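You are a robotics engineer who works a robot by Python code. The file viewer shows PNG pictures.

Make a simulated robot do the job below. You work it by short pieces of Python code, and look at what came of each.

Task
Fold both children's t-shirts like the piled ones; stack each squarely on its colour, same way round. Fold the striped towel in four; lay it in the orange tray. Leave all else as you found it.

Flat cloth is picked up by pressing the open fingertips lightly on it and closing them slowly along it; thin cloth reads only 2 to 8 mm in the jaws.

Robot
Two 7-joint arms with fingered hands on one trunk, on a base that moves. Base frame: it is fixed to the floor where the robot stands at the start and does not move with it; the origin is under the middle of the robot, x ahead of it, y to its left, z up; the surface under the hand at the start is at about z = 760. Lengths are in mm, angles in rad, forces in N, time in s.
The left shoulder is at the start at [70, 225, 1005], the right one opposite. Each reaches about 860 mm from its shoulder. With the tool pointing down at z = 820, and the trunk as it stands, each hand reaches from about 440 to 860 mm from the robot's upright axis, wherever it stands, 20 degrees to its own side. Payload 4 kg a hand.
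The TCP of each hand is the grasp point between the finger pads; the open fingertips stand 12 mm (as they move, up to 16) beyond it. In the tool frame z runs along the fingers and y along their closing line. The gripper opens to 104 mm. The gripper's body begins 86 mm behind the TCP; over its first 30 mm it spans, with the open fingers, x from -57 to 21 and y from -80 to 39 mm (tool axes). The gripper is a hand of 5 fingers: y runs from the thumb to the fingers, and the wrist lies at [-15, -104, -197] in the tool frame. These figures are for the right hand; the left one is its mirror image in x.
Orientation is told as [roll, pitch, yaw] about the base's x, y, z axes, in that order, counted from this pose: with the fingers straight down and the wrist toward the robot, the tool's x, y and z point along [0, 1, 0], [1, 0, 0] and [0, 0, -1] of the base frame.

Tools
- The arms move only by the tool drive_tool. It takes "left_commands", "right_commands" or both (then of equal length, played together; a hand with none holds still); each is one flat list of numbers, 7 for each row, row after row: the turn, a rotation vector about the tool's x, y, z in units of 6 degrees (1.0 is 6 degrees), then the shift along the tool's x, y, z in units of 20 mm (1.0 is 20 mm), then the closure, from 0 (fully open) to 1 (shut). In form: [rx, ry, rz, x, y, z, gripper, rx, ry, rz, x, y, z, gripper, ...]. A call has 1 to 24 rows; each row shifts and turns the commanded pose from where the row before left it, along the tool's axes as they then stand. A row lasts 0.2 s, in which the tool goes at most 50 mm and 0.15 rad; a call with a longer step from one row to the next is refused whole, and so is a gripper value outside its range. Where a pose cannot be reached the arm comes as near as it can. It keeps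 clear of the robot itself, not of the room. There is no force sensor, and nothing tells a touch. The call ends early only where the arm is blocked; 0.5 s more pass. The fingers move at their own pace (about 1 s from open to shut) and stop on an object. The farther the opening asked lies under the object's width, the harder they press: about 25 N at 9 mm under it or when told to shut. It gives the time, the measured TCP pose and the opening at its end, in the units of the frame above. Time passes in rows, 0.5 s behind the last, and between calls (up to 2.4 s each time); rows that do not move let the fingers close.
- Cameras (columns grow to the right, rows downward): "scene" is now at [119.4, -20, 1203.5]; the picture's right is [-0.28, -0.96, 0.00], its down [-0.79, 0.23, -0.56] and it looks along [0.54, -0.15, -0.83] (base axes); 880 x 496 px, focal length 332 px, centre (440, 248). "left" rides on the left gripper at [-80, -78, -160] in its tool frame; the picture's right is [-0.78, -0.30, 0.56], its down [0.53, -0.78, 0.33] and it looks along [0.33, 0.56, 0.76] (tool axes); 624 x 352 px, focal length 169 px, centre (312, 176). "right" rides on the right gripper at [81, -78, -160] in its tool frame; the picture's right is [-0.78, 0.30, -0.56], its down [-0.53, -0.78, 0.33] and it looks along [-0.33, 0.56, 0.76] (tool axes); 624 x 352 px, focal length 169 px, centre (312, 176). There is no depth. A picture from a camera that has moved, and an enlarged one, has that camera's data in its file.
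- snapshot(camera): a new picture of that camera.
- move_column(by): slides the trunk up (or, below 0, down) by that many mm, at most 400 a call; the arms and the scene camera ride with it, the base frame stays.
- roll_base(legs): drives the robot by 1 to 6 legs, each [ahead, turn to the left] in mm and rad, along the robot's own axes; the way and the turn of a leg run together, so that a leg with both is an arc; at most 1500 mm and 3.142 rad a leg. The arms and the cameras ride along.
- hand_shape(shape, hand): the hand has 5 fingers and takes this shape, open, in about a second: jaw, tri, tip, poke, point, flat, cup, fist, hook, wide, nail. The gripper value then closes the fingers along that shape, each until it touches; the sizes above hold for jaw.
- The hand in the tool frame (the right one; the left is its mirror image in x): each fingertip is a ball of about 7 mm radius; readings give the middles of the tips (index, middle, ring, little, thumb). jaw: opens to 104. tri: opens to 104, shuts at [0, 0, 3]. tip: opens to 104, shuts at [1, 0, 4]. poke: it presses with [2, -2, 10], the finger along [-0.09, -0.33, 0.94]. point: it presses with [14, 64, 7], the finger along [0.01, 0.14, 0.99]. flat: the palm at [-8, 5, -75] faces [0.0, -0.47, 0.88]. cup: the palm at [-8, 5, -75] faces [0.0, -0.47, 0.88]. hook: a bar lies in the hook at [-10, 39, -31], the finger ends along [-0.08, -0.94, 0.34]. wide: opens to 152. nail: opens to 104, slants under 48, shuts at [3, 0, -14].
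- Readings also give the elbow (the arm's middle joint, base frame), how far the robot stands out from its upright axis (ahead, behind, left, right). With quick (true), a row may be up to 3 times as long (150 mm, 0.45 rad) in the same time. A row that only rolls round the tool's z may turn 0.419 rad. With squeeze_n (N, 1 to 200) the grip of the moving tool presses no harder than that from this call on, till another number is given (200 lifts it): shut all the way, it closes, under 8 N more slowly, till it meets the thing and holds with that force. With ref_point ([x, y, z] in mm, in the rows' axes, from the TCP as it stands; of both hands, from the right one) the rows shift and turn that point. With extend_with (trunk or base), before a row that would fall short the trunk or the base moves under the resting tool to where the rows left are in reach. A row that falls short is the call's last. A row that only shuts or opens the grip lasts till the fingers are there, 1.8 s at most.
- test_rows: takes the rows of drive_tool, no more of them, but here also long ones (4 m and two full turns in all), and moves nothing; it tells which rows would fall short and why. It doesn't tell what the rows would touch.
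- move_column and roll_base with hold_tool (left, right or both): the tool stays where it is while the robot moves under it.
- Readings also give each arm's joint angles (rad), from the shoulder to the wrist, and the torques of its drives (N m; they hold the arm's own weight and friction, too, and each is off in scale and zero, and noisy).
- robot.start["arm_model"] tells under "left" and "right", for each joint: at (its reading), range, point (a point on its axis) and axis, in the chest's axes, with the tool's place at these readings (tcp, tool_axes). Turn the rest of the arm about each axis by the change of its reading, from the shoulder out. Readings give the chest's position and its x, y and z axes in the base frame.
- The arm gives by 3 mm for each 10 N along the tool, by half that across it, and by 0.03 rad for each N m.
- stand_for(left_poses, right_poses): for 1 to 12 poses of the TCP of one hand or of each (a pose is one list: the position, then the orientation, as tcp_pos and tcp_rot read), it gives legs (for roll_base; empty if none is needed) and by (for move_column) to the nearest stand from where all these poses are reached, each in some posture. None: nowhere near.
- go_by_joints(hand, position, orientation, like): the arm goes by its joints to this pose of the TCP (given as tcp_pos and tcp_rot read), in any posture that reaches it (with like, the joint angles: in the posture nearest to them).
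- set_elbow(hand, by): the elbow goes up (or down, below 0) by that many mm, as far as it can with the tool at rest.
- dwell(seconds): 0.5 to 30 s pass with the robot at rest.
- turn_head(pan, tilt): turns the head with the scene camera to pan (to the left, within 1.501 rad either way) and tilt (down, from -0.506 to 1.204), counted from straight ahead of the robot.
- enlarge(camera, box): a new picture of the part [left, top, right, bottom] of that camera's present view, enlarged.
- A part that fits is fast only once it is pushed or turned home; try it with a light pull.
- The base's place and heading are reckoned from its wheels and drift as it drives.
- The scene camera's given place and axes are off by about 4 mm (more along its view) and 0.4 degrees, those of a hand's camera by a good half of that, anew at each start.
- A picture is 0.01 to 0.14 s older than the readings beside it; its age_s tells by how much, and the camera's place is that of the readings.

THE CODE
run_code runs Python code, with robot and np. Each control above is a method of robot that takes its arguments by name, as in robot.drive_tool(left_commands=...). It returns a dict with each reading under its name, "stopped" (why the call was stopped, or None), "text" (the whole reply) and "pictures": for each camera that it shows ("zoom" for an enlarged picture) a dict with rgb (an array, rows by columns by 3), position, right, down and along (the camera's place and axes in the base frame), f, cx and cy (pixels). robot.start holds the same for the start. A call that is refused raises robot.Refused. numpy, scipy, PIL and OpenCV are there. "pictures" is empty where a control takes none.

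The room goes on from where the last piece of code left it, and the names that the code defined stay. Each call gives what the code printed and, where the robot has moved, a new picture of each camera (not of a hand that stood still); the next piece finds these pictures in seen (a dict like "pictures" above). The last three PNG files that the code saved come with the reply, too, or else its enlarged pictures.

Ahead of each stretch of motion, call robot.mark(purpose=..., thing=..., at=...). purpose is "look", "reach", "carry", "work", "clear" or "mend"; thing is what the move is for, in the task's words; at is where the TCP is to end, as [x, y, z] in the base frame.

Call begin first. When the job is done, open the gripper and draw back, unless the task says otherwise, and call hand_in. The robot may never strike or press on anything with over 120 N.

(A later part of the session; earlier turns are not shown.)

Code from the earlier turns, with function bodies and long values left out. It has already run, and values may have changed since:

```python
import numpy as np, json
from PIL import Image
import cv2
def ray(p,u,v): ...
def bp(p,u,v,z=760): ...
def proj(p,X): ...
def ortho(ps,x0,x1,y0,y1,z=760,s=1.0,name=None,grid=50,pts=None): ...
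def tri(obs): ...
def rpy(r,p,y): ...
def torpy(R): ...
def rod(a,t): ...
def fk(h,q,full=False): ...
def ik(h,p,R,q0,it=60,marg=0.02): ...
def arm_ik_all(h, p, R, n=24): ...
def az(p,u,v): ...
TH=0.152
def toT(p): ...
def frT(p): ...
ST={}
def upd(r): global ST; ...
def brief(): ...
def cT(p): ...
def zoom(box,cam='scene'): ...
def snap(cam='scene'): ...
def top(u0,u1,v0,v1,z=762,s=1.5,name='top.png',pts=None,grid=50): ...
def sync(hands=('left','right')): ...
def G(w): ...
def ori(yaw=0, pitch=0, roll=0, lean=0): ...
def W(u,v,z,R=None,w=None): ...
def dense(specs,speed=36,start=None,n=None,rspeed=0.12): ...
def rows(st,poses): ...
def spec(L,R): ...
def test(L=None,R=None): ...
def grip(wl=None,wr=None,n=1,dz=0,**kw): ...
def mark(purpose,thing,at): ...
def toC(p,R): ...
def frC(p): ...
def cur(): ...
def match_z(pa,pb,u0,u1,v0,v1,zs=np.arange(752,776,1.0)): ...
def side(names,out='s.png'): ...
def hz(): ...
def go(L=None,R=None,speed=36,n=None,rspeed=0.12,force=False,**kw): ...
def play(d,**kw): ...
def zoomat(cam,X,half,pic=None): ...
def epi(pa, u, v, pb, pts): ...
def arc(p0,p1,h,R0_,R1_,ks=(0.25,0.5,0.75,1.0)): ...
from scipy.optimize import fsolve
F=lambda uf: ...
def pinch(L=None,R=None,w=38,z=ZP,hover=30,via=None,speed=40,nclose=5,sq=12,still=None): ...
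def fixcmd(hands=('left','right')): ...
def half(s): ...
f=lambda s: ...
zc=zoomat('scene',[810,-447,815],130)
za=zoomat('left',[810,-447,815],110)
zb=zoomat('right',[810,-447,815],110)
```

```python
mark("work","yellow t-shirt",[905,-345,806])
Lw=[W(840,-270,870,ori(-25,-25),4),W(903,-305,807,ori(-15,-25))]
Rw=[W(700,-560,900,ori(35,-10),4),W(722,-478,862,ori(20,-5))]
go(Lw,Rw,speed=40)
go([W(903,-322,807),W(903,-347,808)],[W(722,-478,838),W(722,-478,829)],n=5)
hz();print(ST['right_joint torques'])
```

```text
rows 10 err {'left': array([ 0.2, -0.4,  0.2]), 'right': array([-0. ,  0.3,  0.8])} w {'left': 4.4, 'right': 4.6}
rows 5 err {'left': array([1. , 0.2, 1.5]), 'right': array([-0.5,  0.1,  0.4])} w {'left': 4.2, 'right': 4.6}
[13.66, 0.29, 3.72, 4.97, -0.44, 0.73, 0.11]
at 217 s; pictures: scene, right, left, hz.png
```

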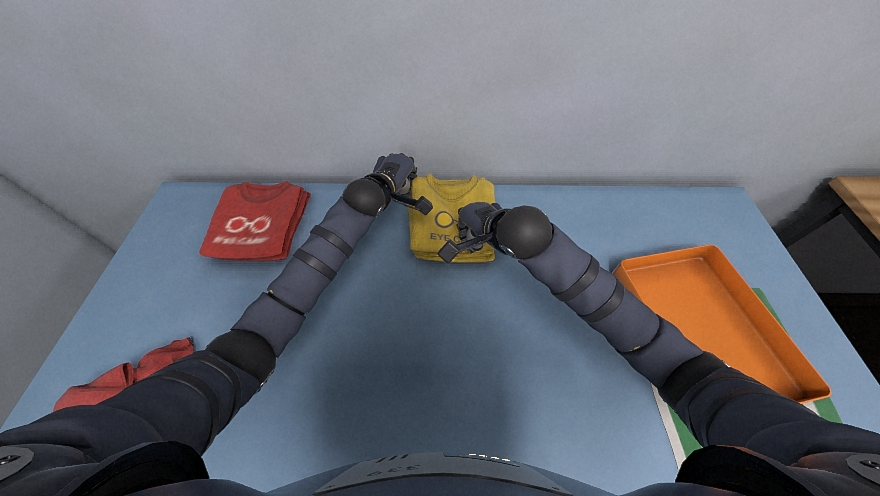

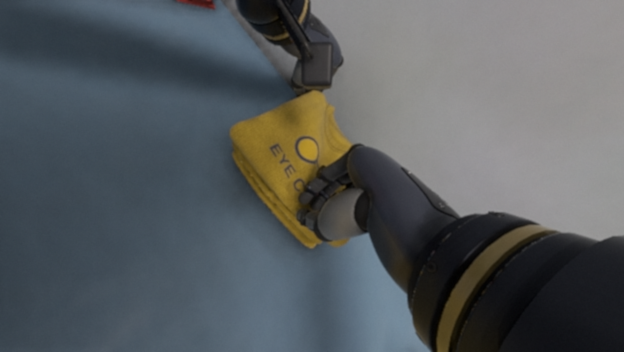

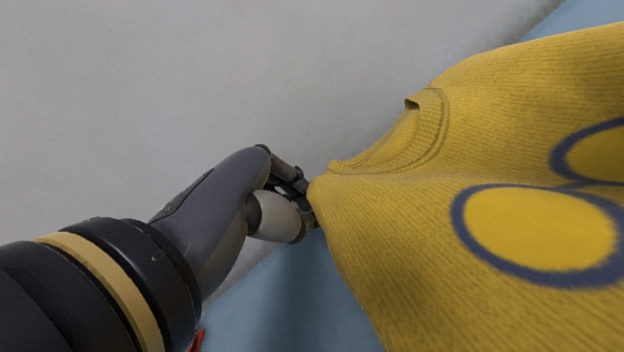

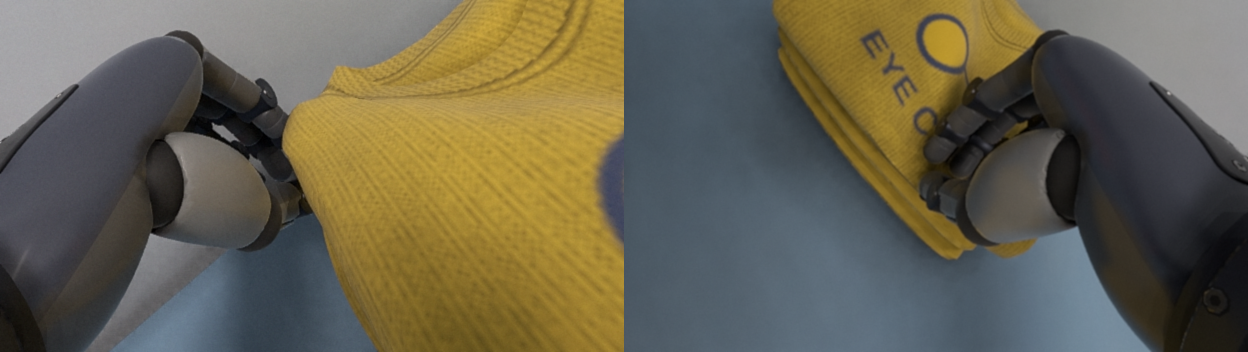

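```python
go([W(900,-320,812)],[W(722,-478,822)],n=3)
mark("clear","yellow t-shirt",[650,-230,950])
go([W(860,-280,860),W(660,-220,950,ori(-45,-10),40)],[W(720,-490,865),W(640,-620,950,ori(45,-10),40)],speed=40)
p,zz=top(640,960,-600,-300,s=2.2,z=825)
zc=zoomat('scene',[810,-447,815],130);Image.fromarray(zc['rgb'].astype(np.uint8)).save('k.png')
za=zoomat('left',[810,-447,815],110);zb=zoomat('right',[810,-447,815],110);Image.fromarray(np.concatenate([za['rgb'],zb['rgb']],1).astype(np.uint8)).save('k2.png')
```

```text
rows 3 err {'left': array([-0.1, -0.3,  0.4]), 'right': array([-0.2, -0. ,  1. ])} w {'left': 4.2, 'right': 4.0}
rows 9 err {'left': array([ 0.3, -0.5, -0.8]), 'right': array([-0.4,  0.6,  0. ])} w {'left': 40.3, 'right': 39.1}
at 221 s; pictures: scene, right, left, top.png, k.png, k2.png
```

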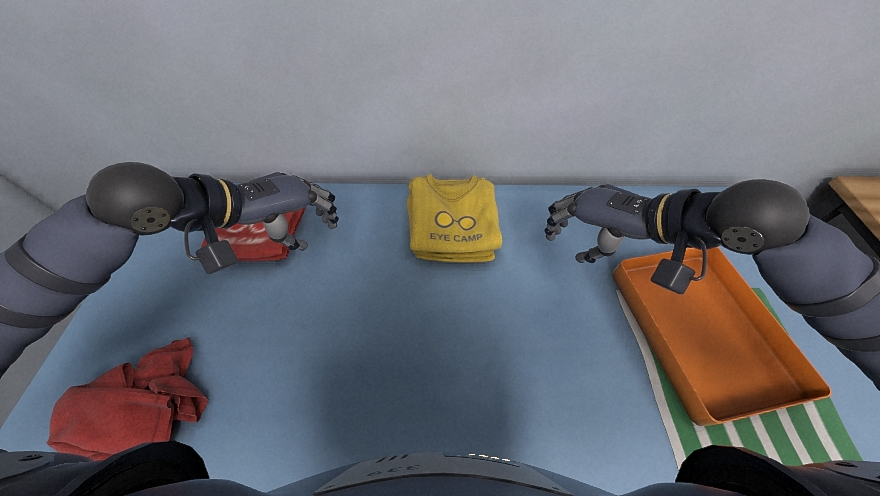

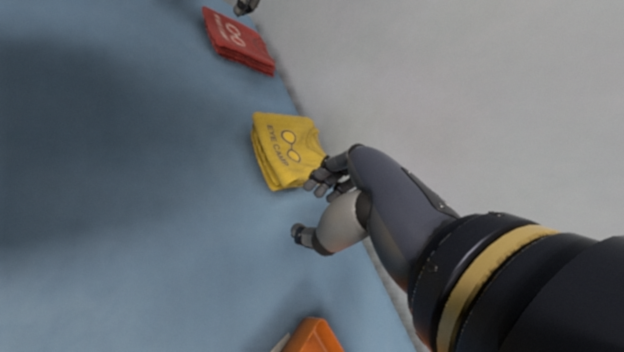

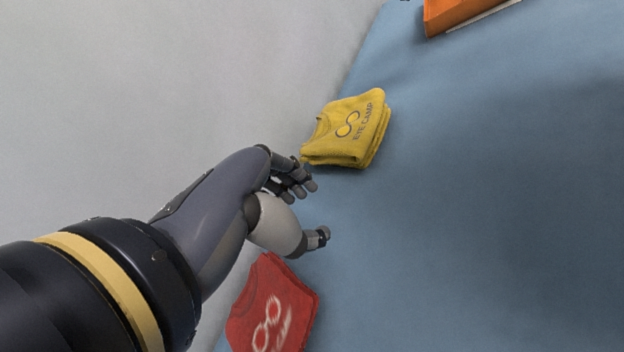

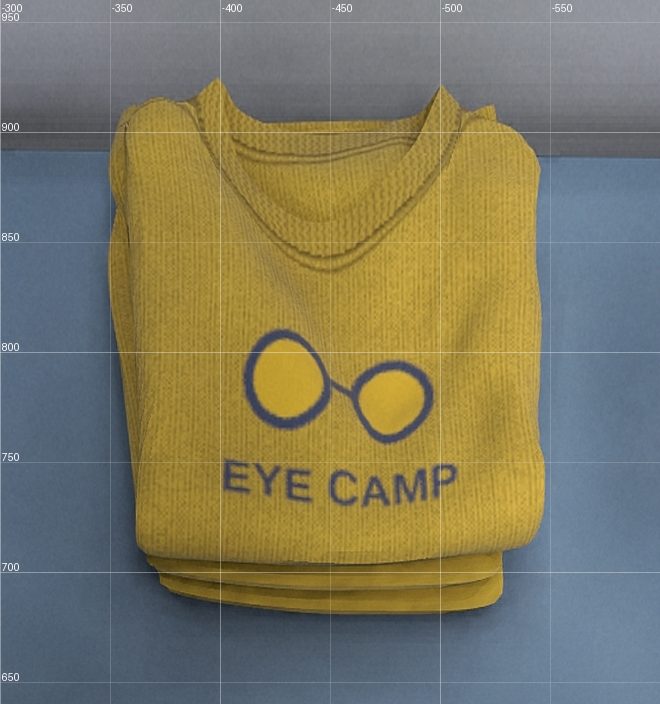

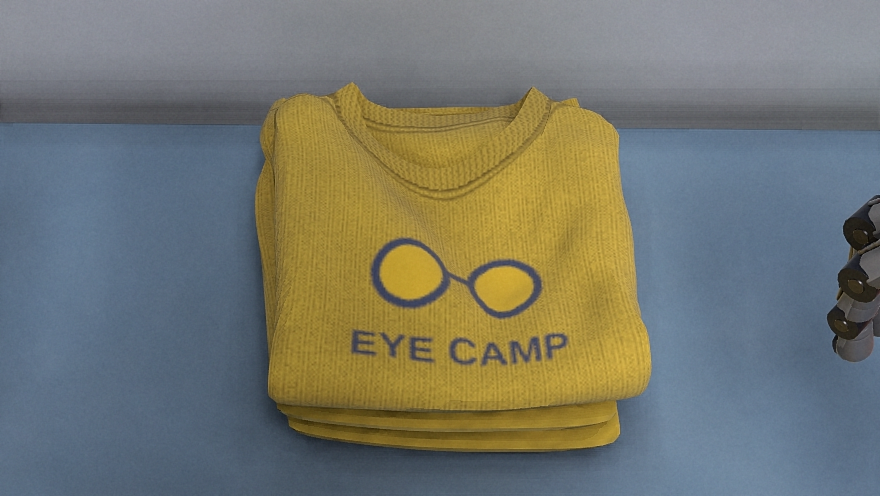

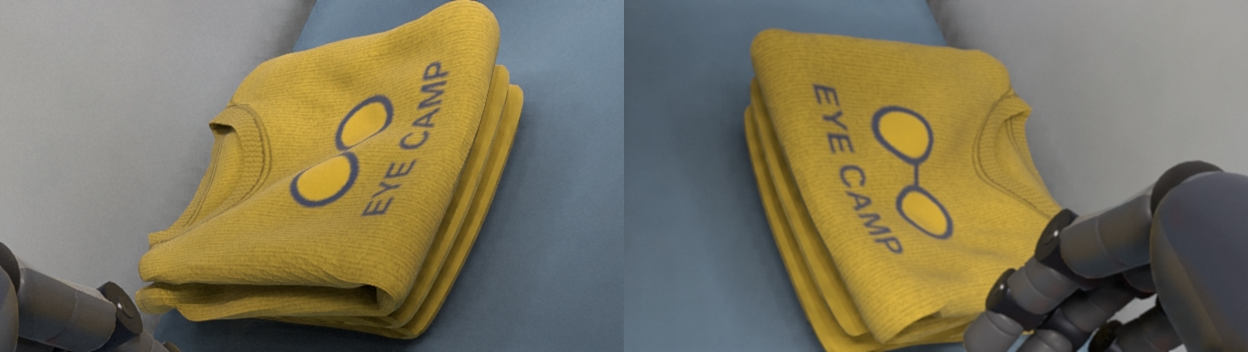

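```python
def baseT():
    x,y,h=ST['robot x, y, heading'];return np.r_[toT([x,y]),h-TH]
def sim(legs,st):
    x,y,h=st
    for a,t in legs:
        if abs(t)<1e-6: x+=a*np.cos(h);y+=a*np.sin(h)
        else: r=a/t;x+=r*(np.sin(h+t)-np.sin(h));y-=r*(np.cos(h+t)-np.cos(h));h+=t
    return np.array([x,y,h])
b=baseT();print(b)
F=lambda x:sim([[-70,0],[-50,-x[0]],[-x[1],0],[-30,x[0]-b[2]]],b)[:2]-[-35,-10]
x=fsolve(F,[1.1,400]);legs=[[-70,0],[-50,-x[0]],[-x[1],0],[-30,x[0]-b[2]]];print(legs)
mark("reach","red t-shirt",[440,60,800])
upd(robot.roll_base(legs=[[float(a),float(t)] for a,t in legs]));sync();brief();print(baseT())
p,zz=top(280,600,-100,300,s=2.5,z=780)
```

```text
[ 2.2183498e+02 -4.1952627e+02  2.0000000e-03]
[[-70, 0], [-50, np.float64(-1.2418727837055021)], [np.float64(-387.1581227129119), 0], [-30, np.float64(1.2398727837055021)]]
left T [411.4 190.8 949.8] rpyT [ 0.003 -0.176 -0.787] w 40.3 elbowT [ 113.  507. 1036.] q [0.323, 1.103, -0.326, 2.307, 1.204, -1.065, 0.059]
right T [ 390.2 -208.7  950.1] rpyT [-0.002 -0.176  0.782] w 39.1 elbowT [  95. -527. 1031.] q [0.229, 1.098, -0.243, 2.374, 1.185, -1.086, 0.08]
t 230.5 base [-26.9, -11.9, 0.153] chest [-24.7, -12.9, 1176.3] head [0.002, 0.977]
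[-2.8391692e+01 -7.6897221e+00  1.0000000e-03]
at 230 s; pictures: scene, right, left, top.png
```

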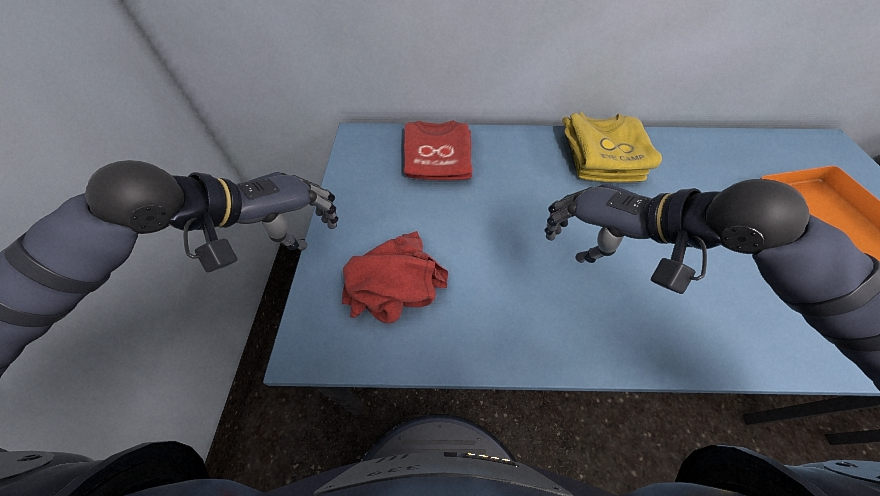

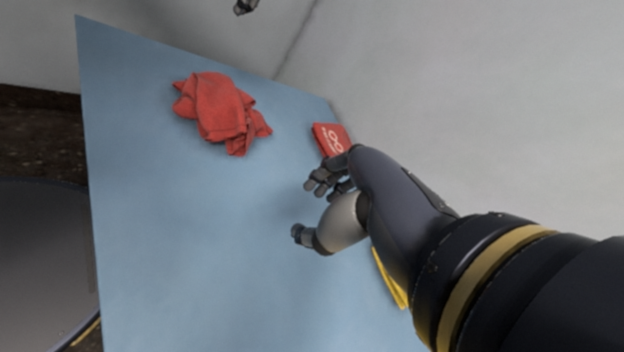

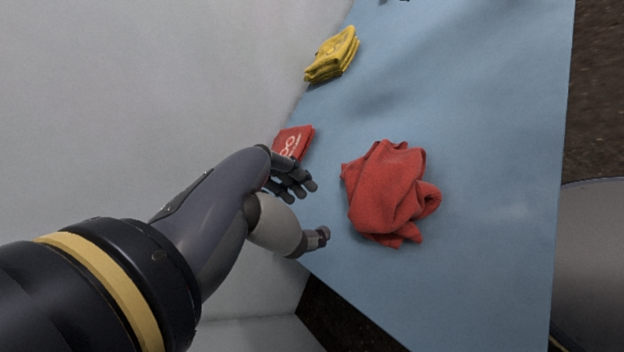

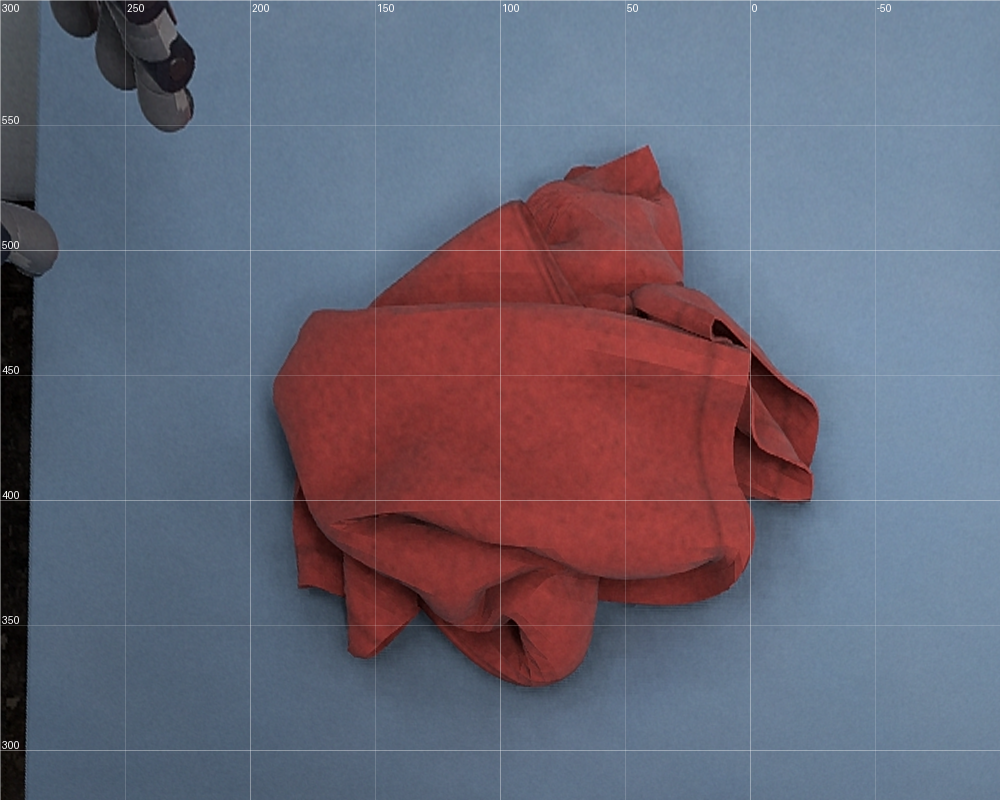

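```python
def enh(p,name,gain=1.0):
    a=p['rgb'].astype(np.float32);r=a[...,0]
    g=cv2.GaussianBlur(r,(0,0),1.0);bl=cv2.GaussianBlur(r,(0,0),12)
    o=np.clip(128+(g-bl)*4+(bl-128)*0.7,0,255)
    Image.fromarray(o.astype(np.uint8)).save(name)
zc=zoomat('scene',[435,70,785],110);za=zoomat('left',[435,80,785],125);zb=zoomat('right',[435,50,785],100)
```

```text
at 230 s; pictures: 375_zoom.png, 377_zoom.png, 379_zoom.png
```

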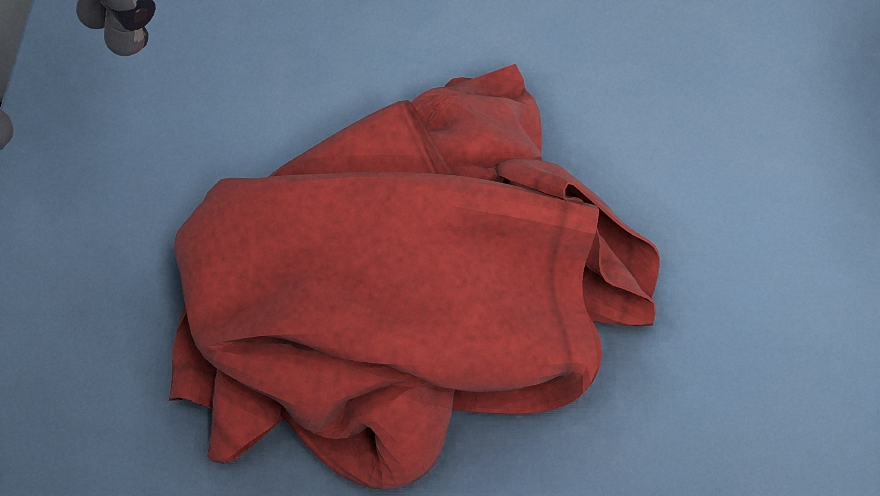

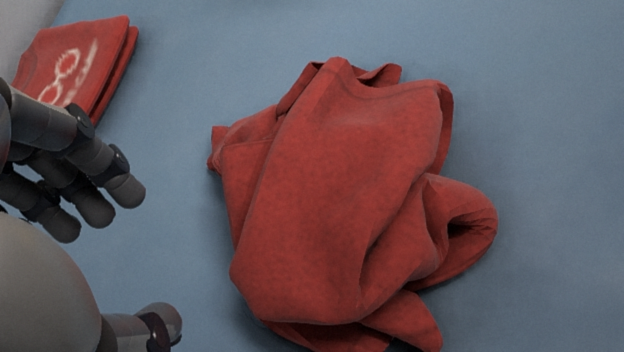

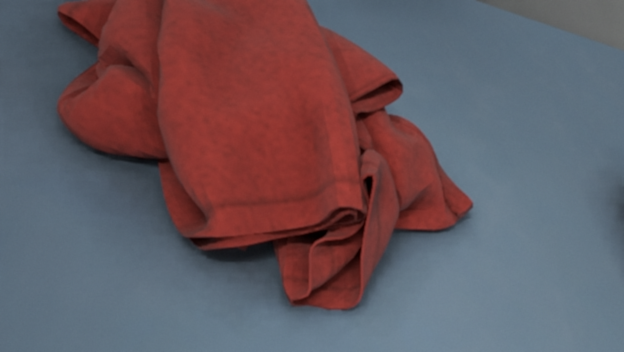

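```python
zc=zoomat('scene',[430,0,785],60);zb=zoomat('right',[425,0,780],55)
Image.fromarray(np.clip(zc['rgb']*1.5,0,255).astype(np.uint8)).save('k.png')
Image.fromarray(np.clip(zb['rgb']*1.6,0,255).astype(np.uint8)).resize((1248,704),Image.LANCZOS).save('k2.png')
```

```text
at 230 s; pictures: k.png, k2.png
```

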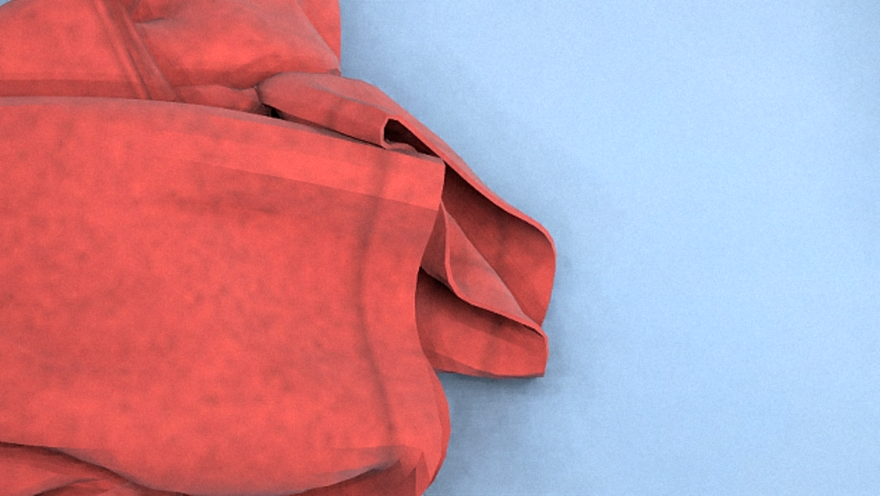

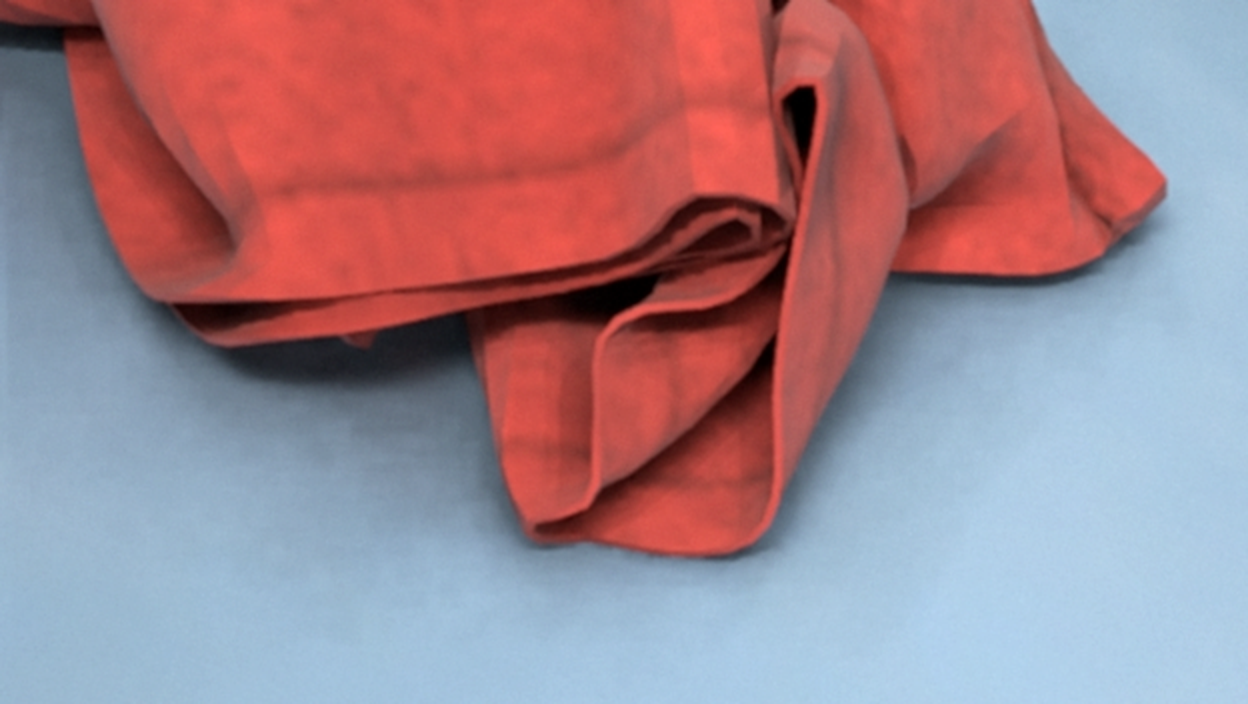

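```python
edge=[(443,160),(441,205),(422,255),(415,300),(420,345),(440,385),(450,425),(445,465),(428,492)]
for uv in [(80,150),(140,150),(200,145),(260,138),(320,122),(355,98)]:
    print(uv,epi(zb,*uv,zc,edge)[:2])
print('inner',epi(zb,115,172,zc,edge)[:2],epi(zb,200,162,zc,edge)[:2])
print('corner a',tri([(zc,544,376),(zb,267,268)]))
```

```text
(80, 150) (array([361.8,   2.5, 790.4]), np.float64(2.7))
(140, 150) (array([372.1,  -1.2, 794.4]), np.float64(0.0))
(200, 145) (array([ 3.873e+02, -1.000e-01,  7.961e+02]), np.float64(0.1))
(260, 138) (array([406. ,   5.7, 792.9]), np.float64(0.1))
(320, 122) (array([420. ,   4.5, 803.1]), np.float64(0.1))
(355, 98) (array([423.3,  -0. , 820.5]), np.float64(0.1))
inner (array([370.2,   3.2, 778.2]), np.float64(0.2)) (array([ 3.888e+02, -5.000e-01,  7.887e+02]), np.float64(0.0))
corner a (array([405.4, -24.4, 769.2]), array([0.3, 0.3]))
at 230 s; pictures: none, as the robot has not moved
```

```python
Rg=ori(90,-42);tg=np.array([384,15,792.]);a=Rg[:,2]
mark("reach","red t-shirt",tg)
go(R=[W(*(tg-70*a),Rg,40),W(*(tg-30*a))],speed=36);fixcmd(['right'])
go(R=[W(*tg)],n=3)
zb=zoomat('right',tg,50);Image.fromarray(np.clip(zb['rgb']*1.6,0,255).astype(np.uint8)).save('k2.png')
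zc=zoomat('scene',tg,60);Image.fromarray(np.clip(zc['rgb']*1.5,0,255).astype(np.uint8)).save('k.png')
```

```text
rows 11 err {'right': array([-0.1,  0.4,  0.2])} w {'right': 39.1}
rows 3 err {'right': array([ 0.2, -0.1,  0.2])} w {'right': 39.1}
at 234 s; pictures: scene, right, k2.png, k.png
```

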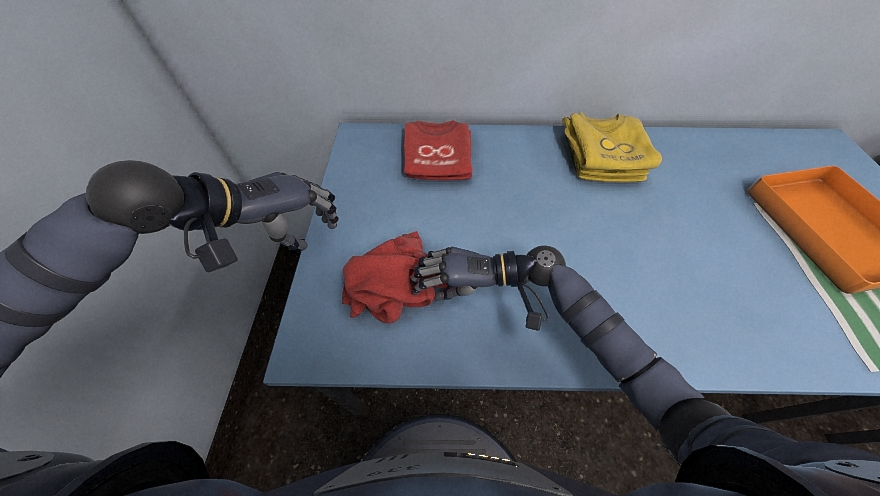

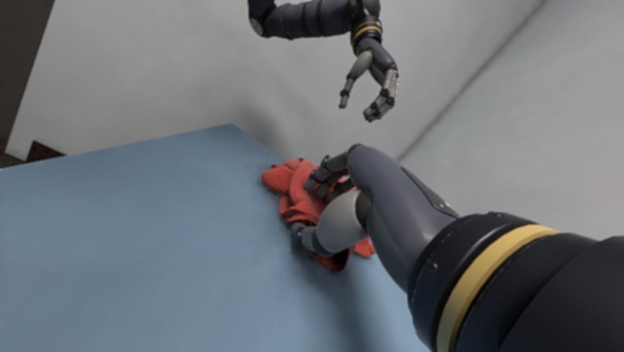

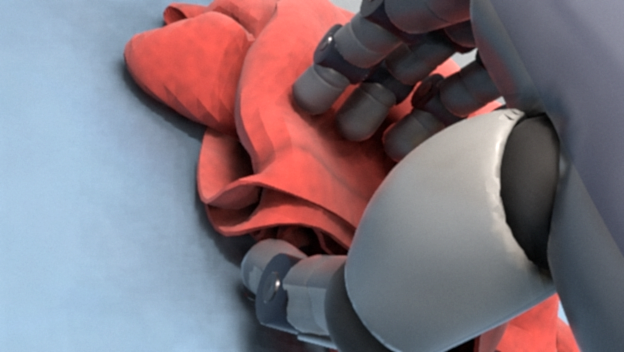

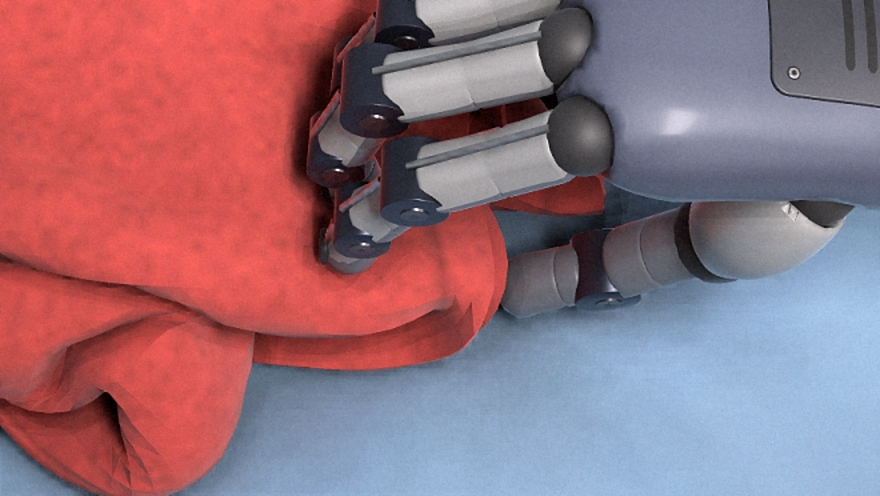

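```python
go(R=[W(384,20,792,w=20),W(384,20,792,w=0)],n=4,squeeze_n=14)
mark("work","red t-shirt",[470,-60,1290])
go(R=[W(400,15,880),W(440,-20,1080,ori(60,-30)),W(480,-60,1290,ori(40,-25))],speed=36)
zc=zoomat('scene',[480,-50,1000],260);Image.fromarray(np.clip(zc['rgb']*1.3,0,255).astype(np.uint8)).save('k.png')
```

```text
rows 4 err {'right': array([ 0.7, -0.6, -0.1])} w {'right': 0.9}
rows 16 err {'right': array([-0.2, -0.7,  0.4])} w {'right': 0.0}
at 240 s; pictures: scene, right, k.png
```

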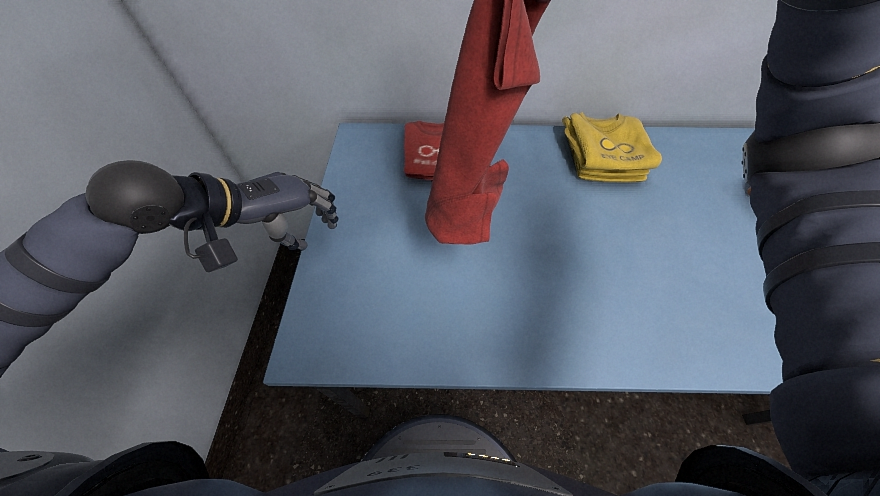

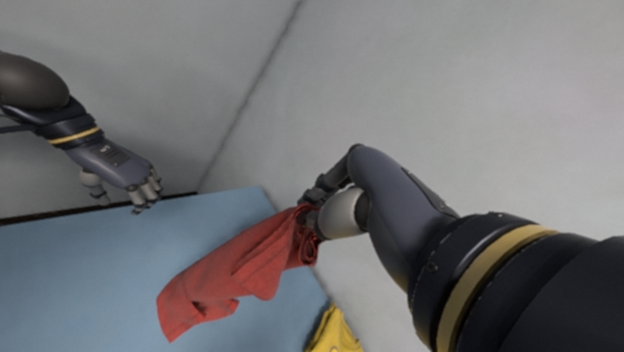

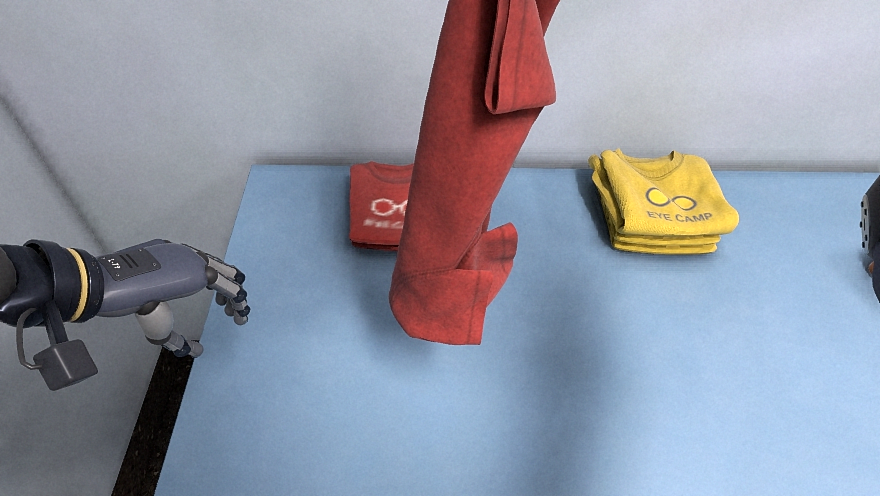

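```python
def br(p,name,k=1.4,sc=1):
    I=Image.fromarray(np.clip(p['rgb']*k,0,255).astype(np.uint8))
    if sc!=1: I=I.resize((int(I.width*sc),int(I.height*sc)),Image.LANCZOS)
    I.save(name)
zc=zoom([380,0,620,270]);br(zc,'k.png',1.4,1.3)
zb=zoom([140,170,370,352],'right');br(zb,'k2.png',1.6,1.8)
za=snap('left');br(za,'k3.png',1.3,1.5)
```

```text
at 244 s; pictures: k.png, k2.png, k3.png
```

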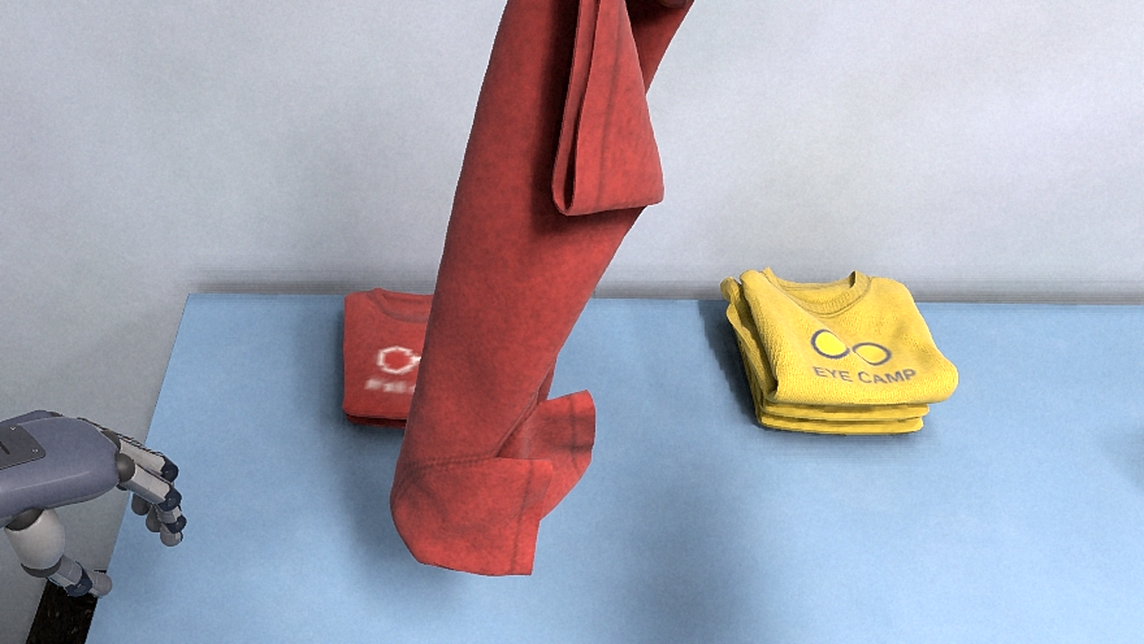

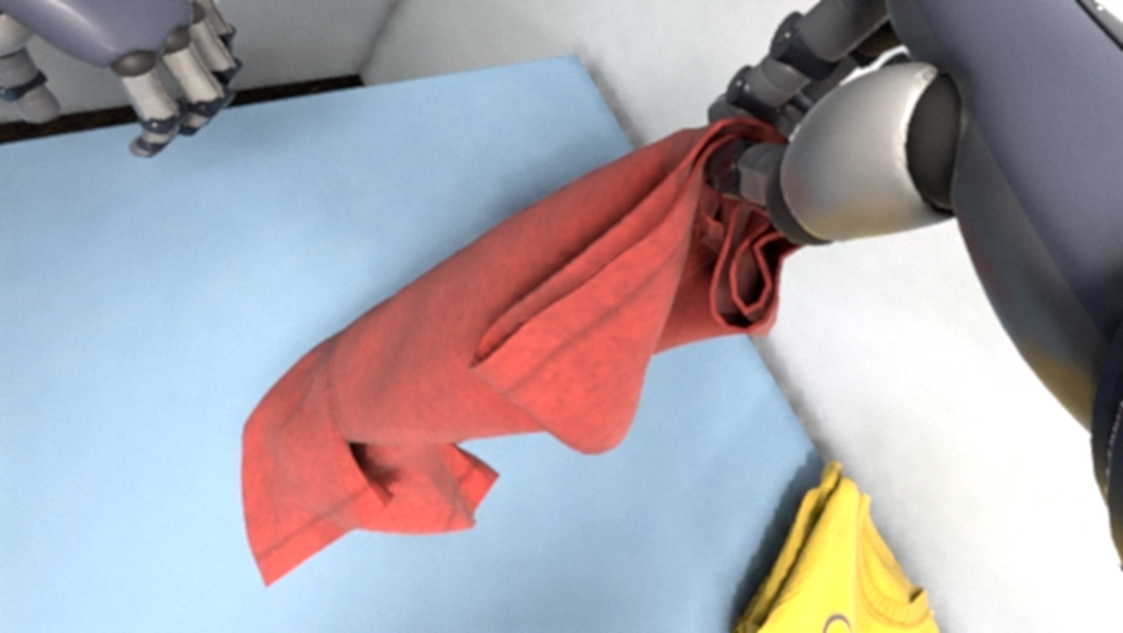

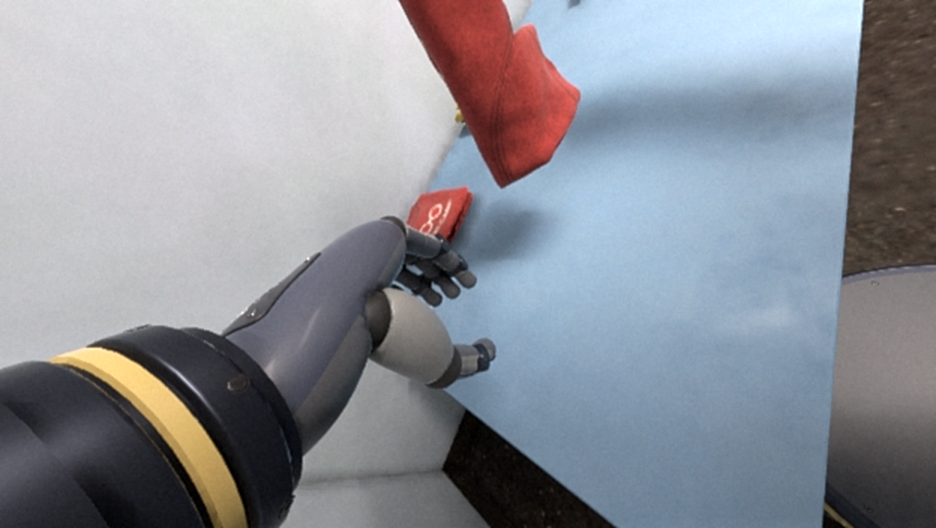

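```python
print('corner',tri([(zc,566/1.3,214/1.3),(zb,472/1.8,366/1.8)]),'fold',tri([(zc,662/1.3,203/1.3),(zb,600/1.8,453/1.8)]),'sleeve',tri([(zc,532/1.3,574/1.3),(zb,267/1.8,585/1.8)]))
mark("reach","red t-shirt",[430,-50,1190])
go(L=[W(500,150,1080,ori(-25,0,-70),40)],speed=36)
za=snap('left');br(za,'k3.png',1.3,1.8)
```

```text
corner (array([ 428.8,  -69.4, 1178.5]), array([1.5, 1.5])) fold (array([ 461.9, -119.9, 1164.4]), array([2.2, 2.2])) sleeve (array([423.7, -83.9, 910.4]), array([0.6, 0.6]))
rows 12 err {'left': array([-0.3,  0.3,  0.1])} w {'left': 40.3}
at 247 s; pictures: scene, left, k3.png
```

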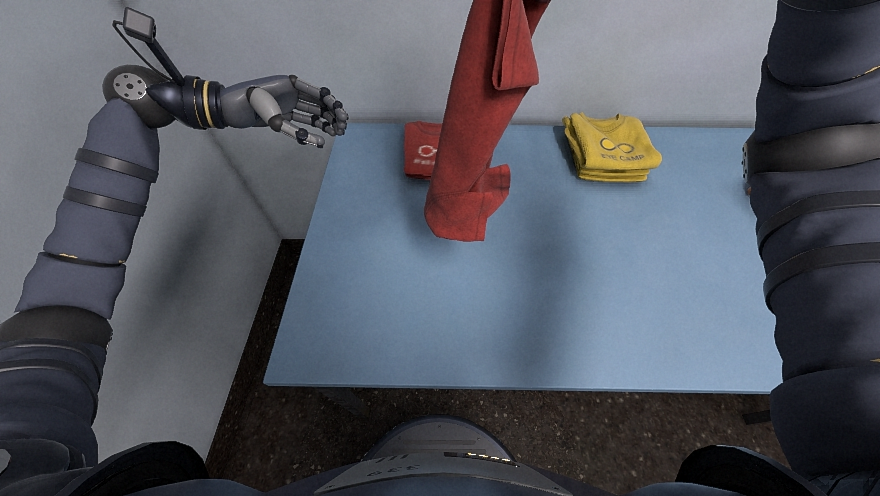

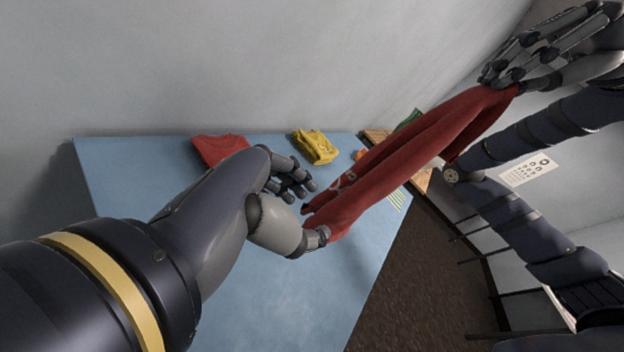

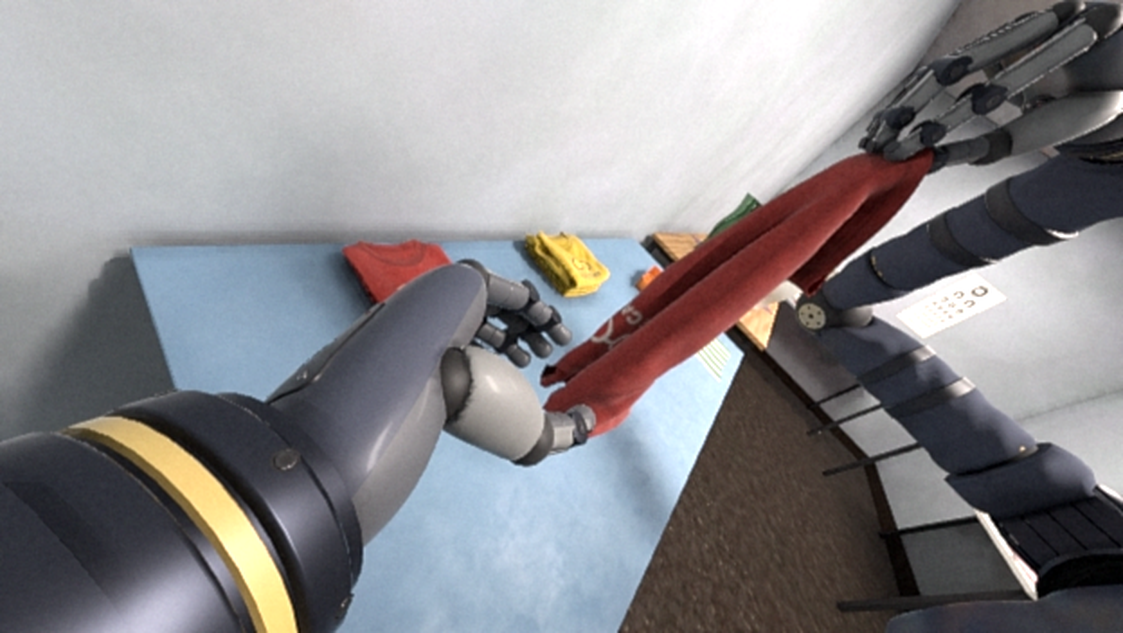

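```python
zc=zoom([470,0,570,100]);zb=zoom([250,200,330,300],'right')
Rg=ori(25,0,-80);tg=np.array([442,-82,1191.]);a=Rg[:,2]
go(L=[W(420,40,1180,ori(10,0,-78)),W(*(tg-50*a),Rg,40)],speed=34)
za=zoomat('left',tg,55);zc=zoomat('scene',tg,50);br(za,'k3.png',1.5);br(zc,'k.png',1.4)
```

```text
Traceback (most recent call last):
  File "code86", line 4, in <module>
    go(L=[W(420,40,1180,ori(10,0,-78)),W(*(tg-50*a),Rg,40)],speed=34)
    ~~^^^^^^^^^^^^^^^^^^^^^^^^^^^^^^^^^^^^^^^^^^^^^^^^^^^^^^^^^^^^^^^
  File "code22", line 7, in go
    raise RuntimeError('not moved: '+t.split('fingertips')[0])
RuntimeError: not moved: left hand would fall short: row 7, 8, 9 (row 7: joint 4 at its end (1 is at the shoulder); short by 20.0 mm and 0.07 rad; the last pose is in reach with the trunk moved by -50.0 mm; with extend_with the robot looks for a place from which the rows are in reach)
left
at 247 s; pictures: scene, 407_zoom.png, 408_zoom.png
```

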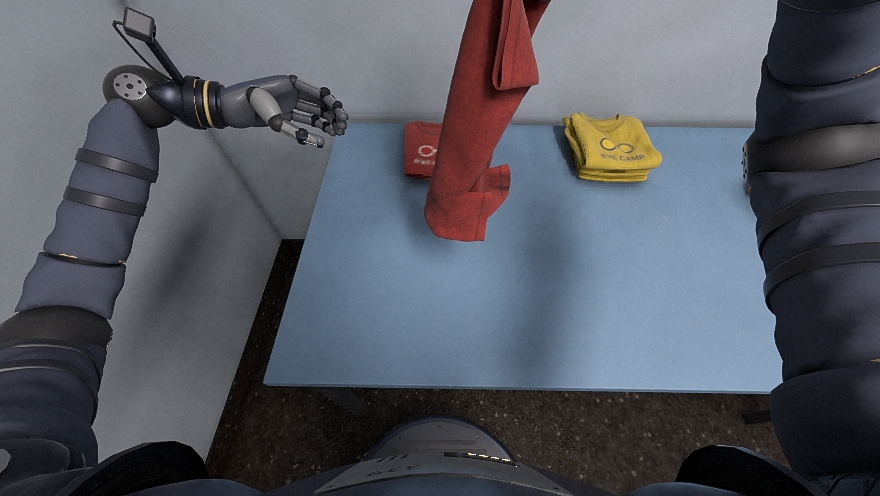

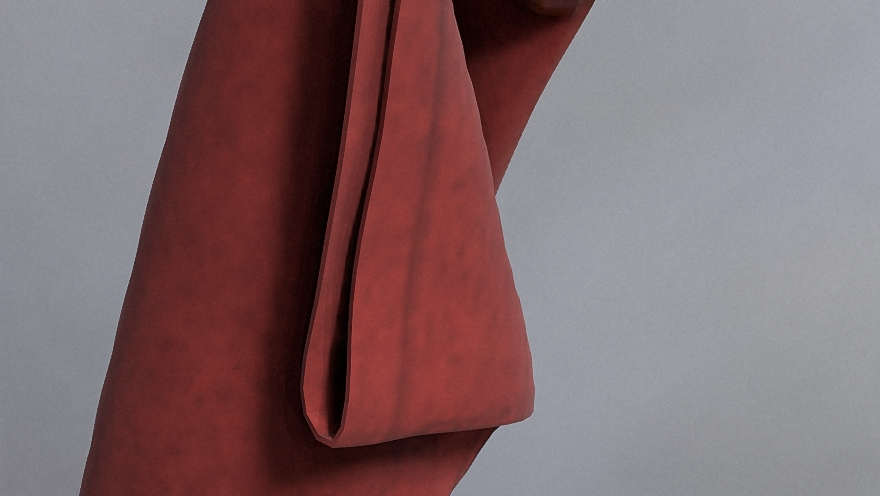

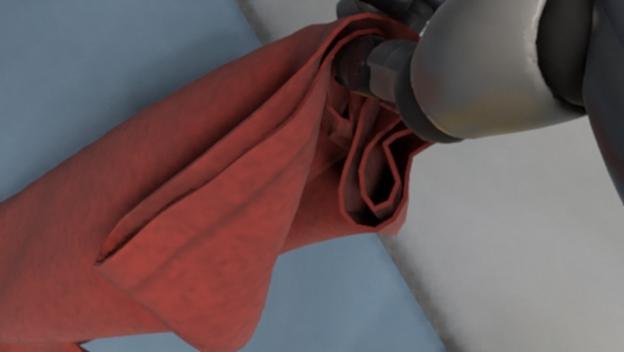

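```python
Rg=ori(3,0,-80)
go([W(495,30,1155,Rg,40)],[W(550,-60,1250,ori(15,-25))],speed=22)
```

```text
rows 8 err {'left': array([-0.2, -0.1,  0.6]), 'right': array([-0.4, -0.8, -0.2])} w {'left': 40.3, 'right': 0.0}
at 249 s; pictures: scene, right, left
```

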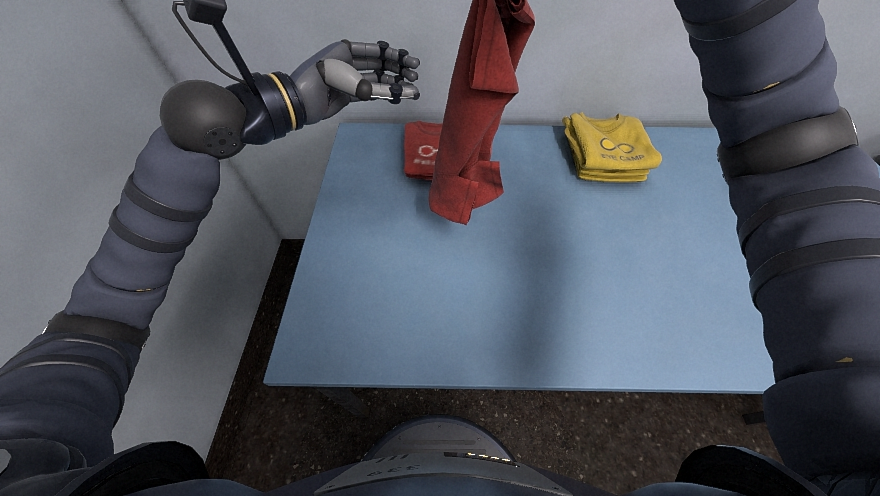

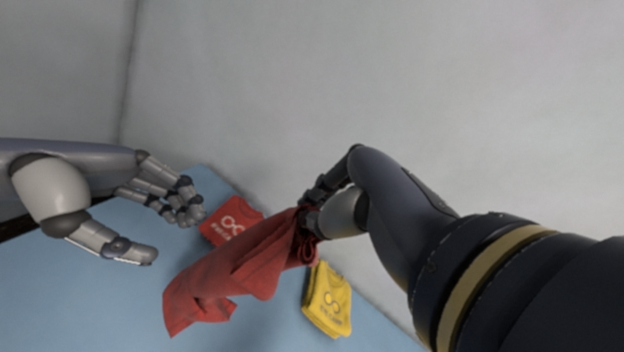

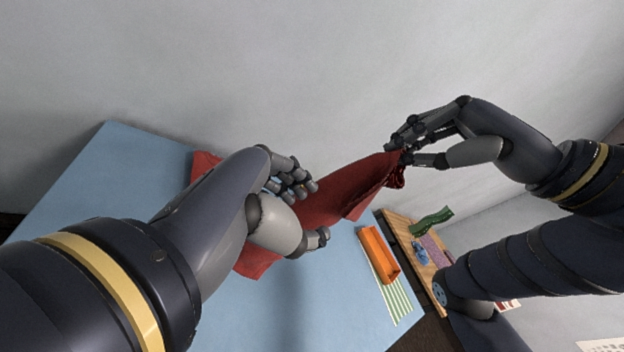

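```python
X=np.array([505,-55,1150.])
za=zoomat('left',X,55);zc=zoomat('scene',X,55);zb=zoomat('right',X,55);br(za,'k3.png',1.5);br(zc,'k.png',1.4);br(zb,'k2.png',1.5)
```

```text
at 254 s; pictures: k3.png, k.png, k2.png
```

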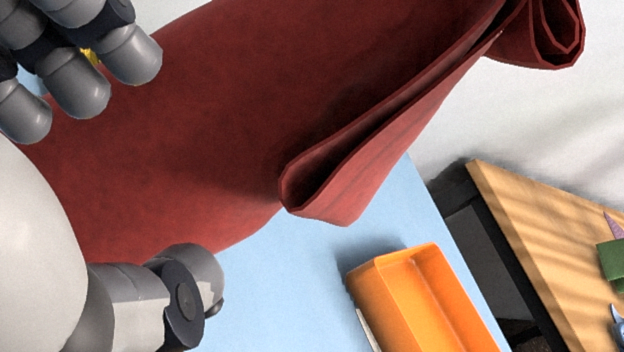

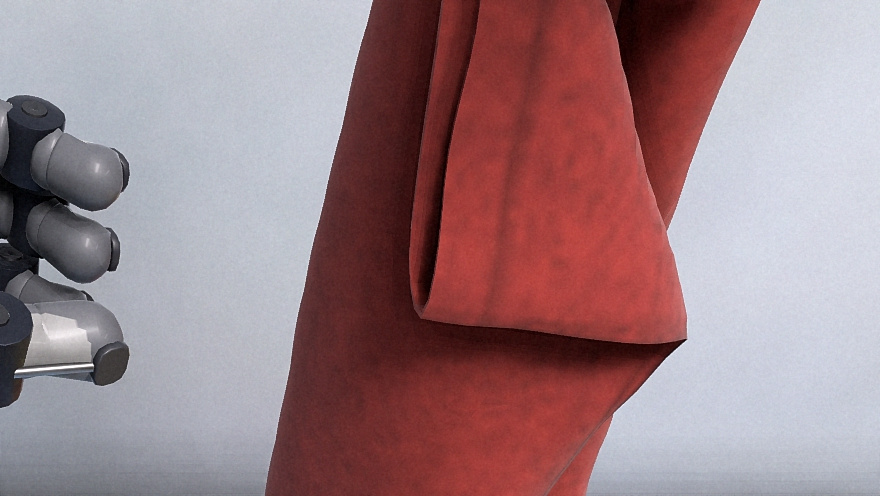

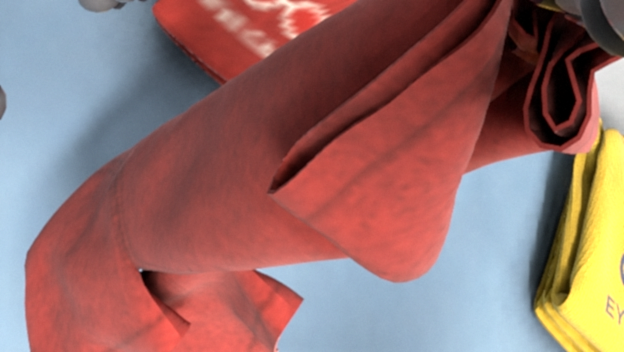

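```python
Xc=tri([(za,288,211),(zc,423,319),(zb,269,193)]);Xf=tri([(za,347,226),(zc,686,340),(zb,395,281)]);print(Xc,Xf)
print(epi(za,360,150,zc,[(423,319),(436,270),(447,160),(470,60),(480,0)]))
print(epi(za,330,135,zc,[(423,319),(411,270),(418,160),(432,60),(440,0)]))
```

```text
(array([ 498.3,  -49.5, 1139.2]), array([0.7, 1.8, 2.1])) (array([ 505.5, -107.5, 1127.8]), array([0.6, 5.7, 6.1]))
(array([ 504.2,  -54. , 1168.5]), np.float64(0.0), array([446.24137931, 167.5862069 ]))
(array([ 511.1,  -48.5, 1164.2]), np.float64(0.1), array([417.27586207, 171.37931034]))
at 254 s; pictures: none, as the robot has not moved
```

```python
Rg=ori(5,0,-82);tg=np.array([503,-66,1153.]);a=Rg[:,2]
go(L=[W(*(tg-45*a),Rg,30),W(*tg)],speed=22)
za=zoomat('left',tg,45);zb=zoomat('right',tg,55);br(za,'k3.png',1.5);br(zb,'k2.png',1.5)
```

```text
rows 6 err {'left': array([ 0.6, -0.4,  0. ])} w {'left': 31.5}
at 258 s; pictures: scene, left, k3.png, k2.png
```

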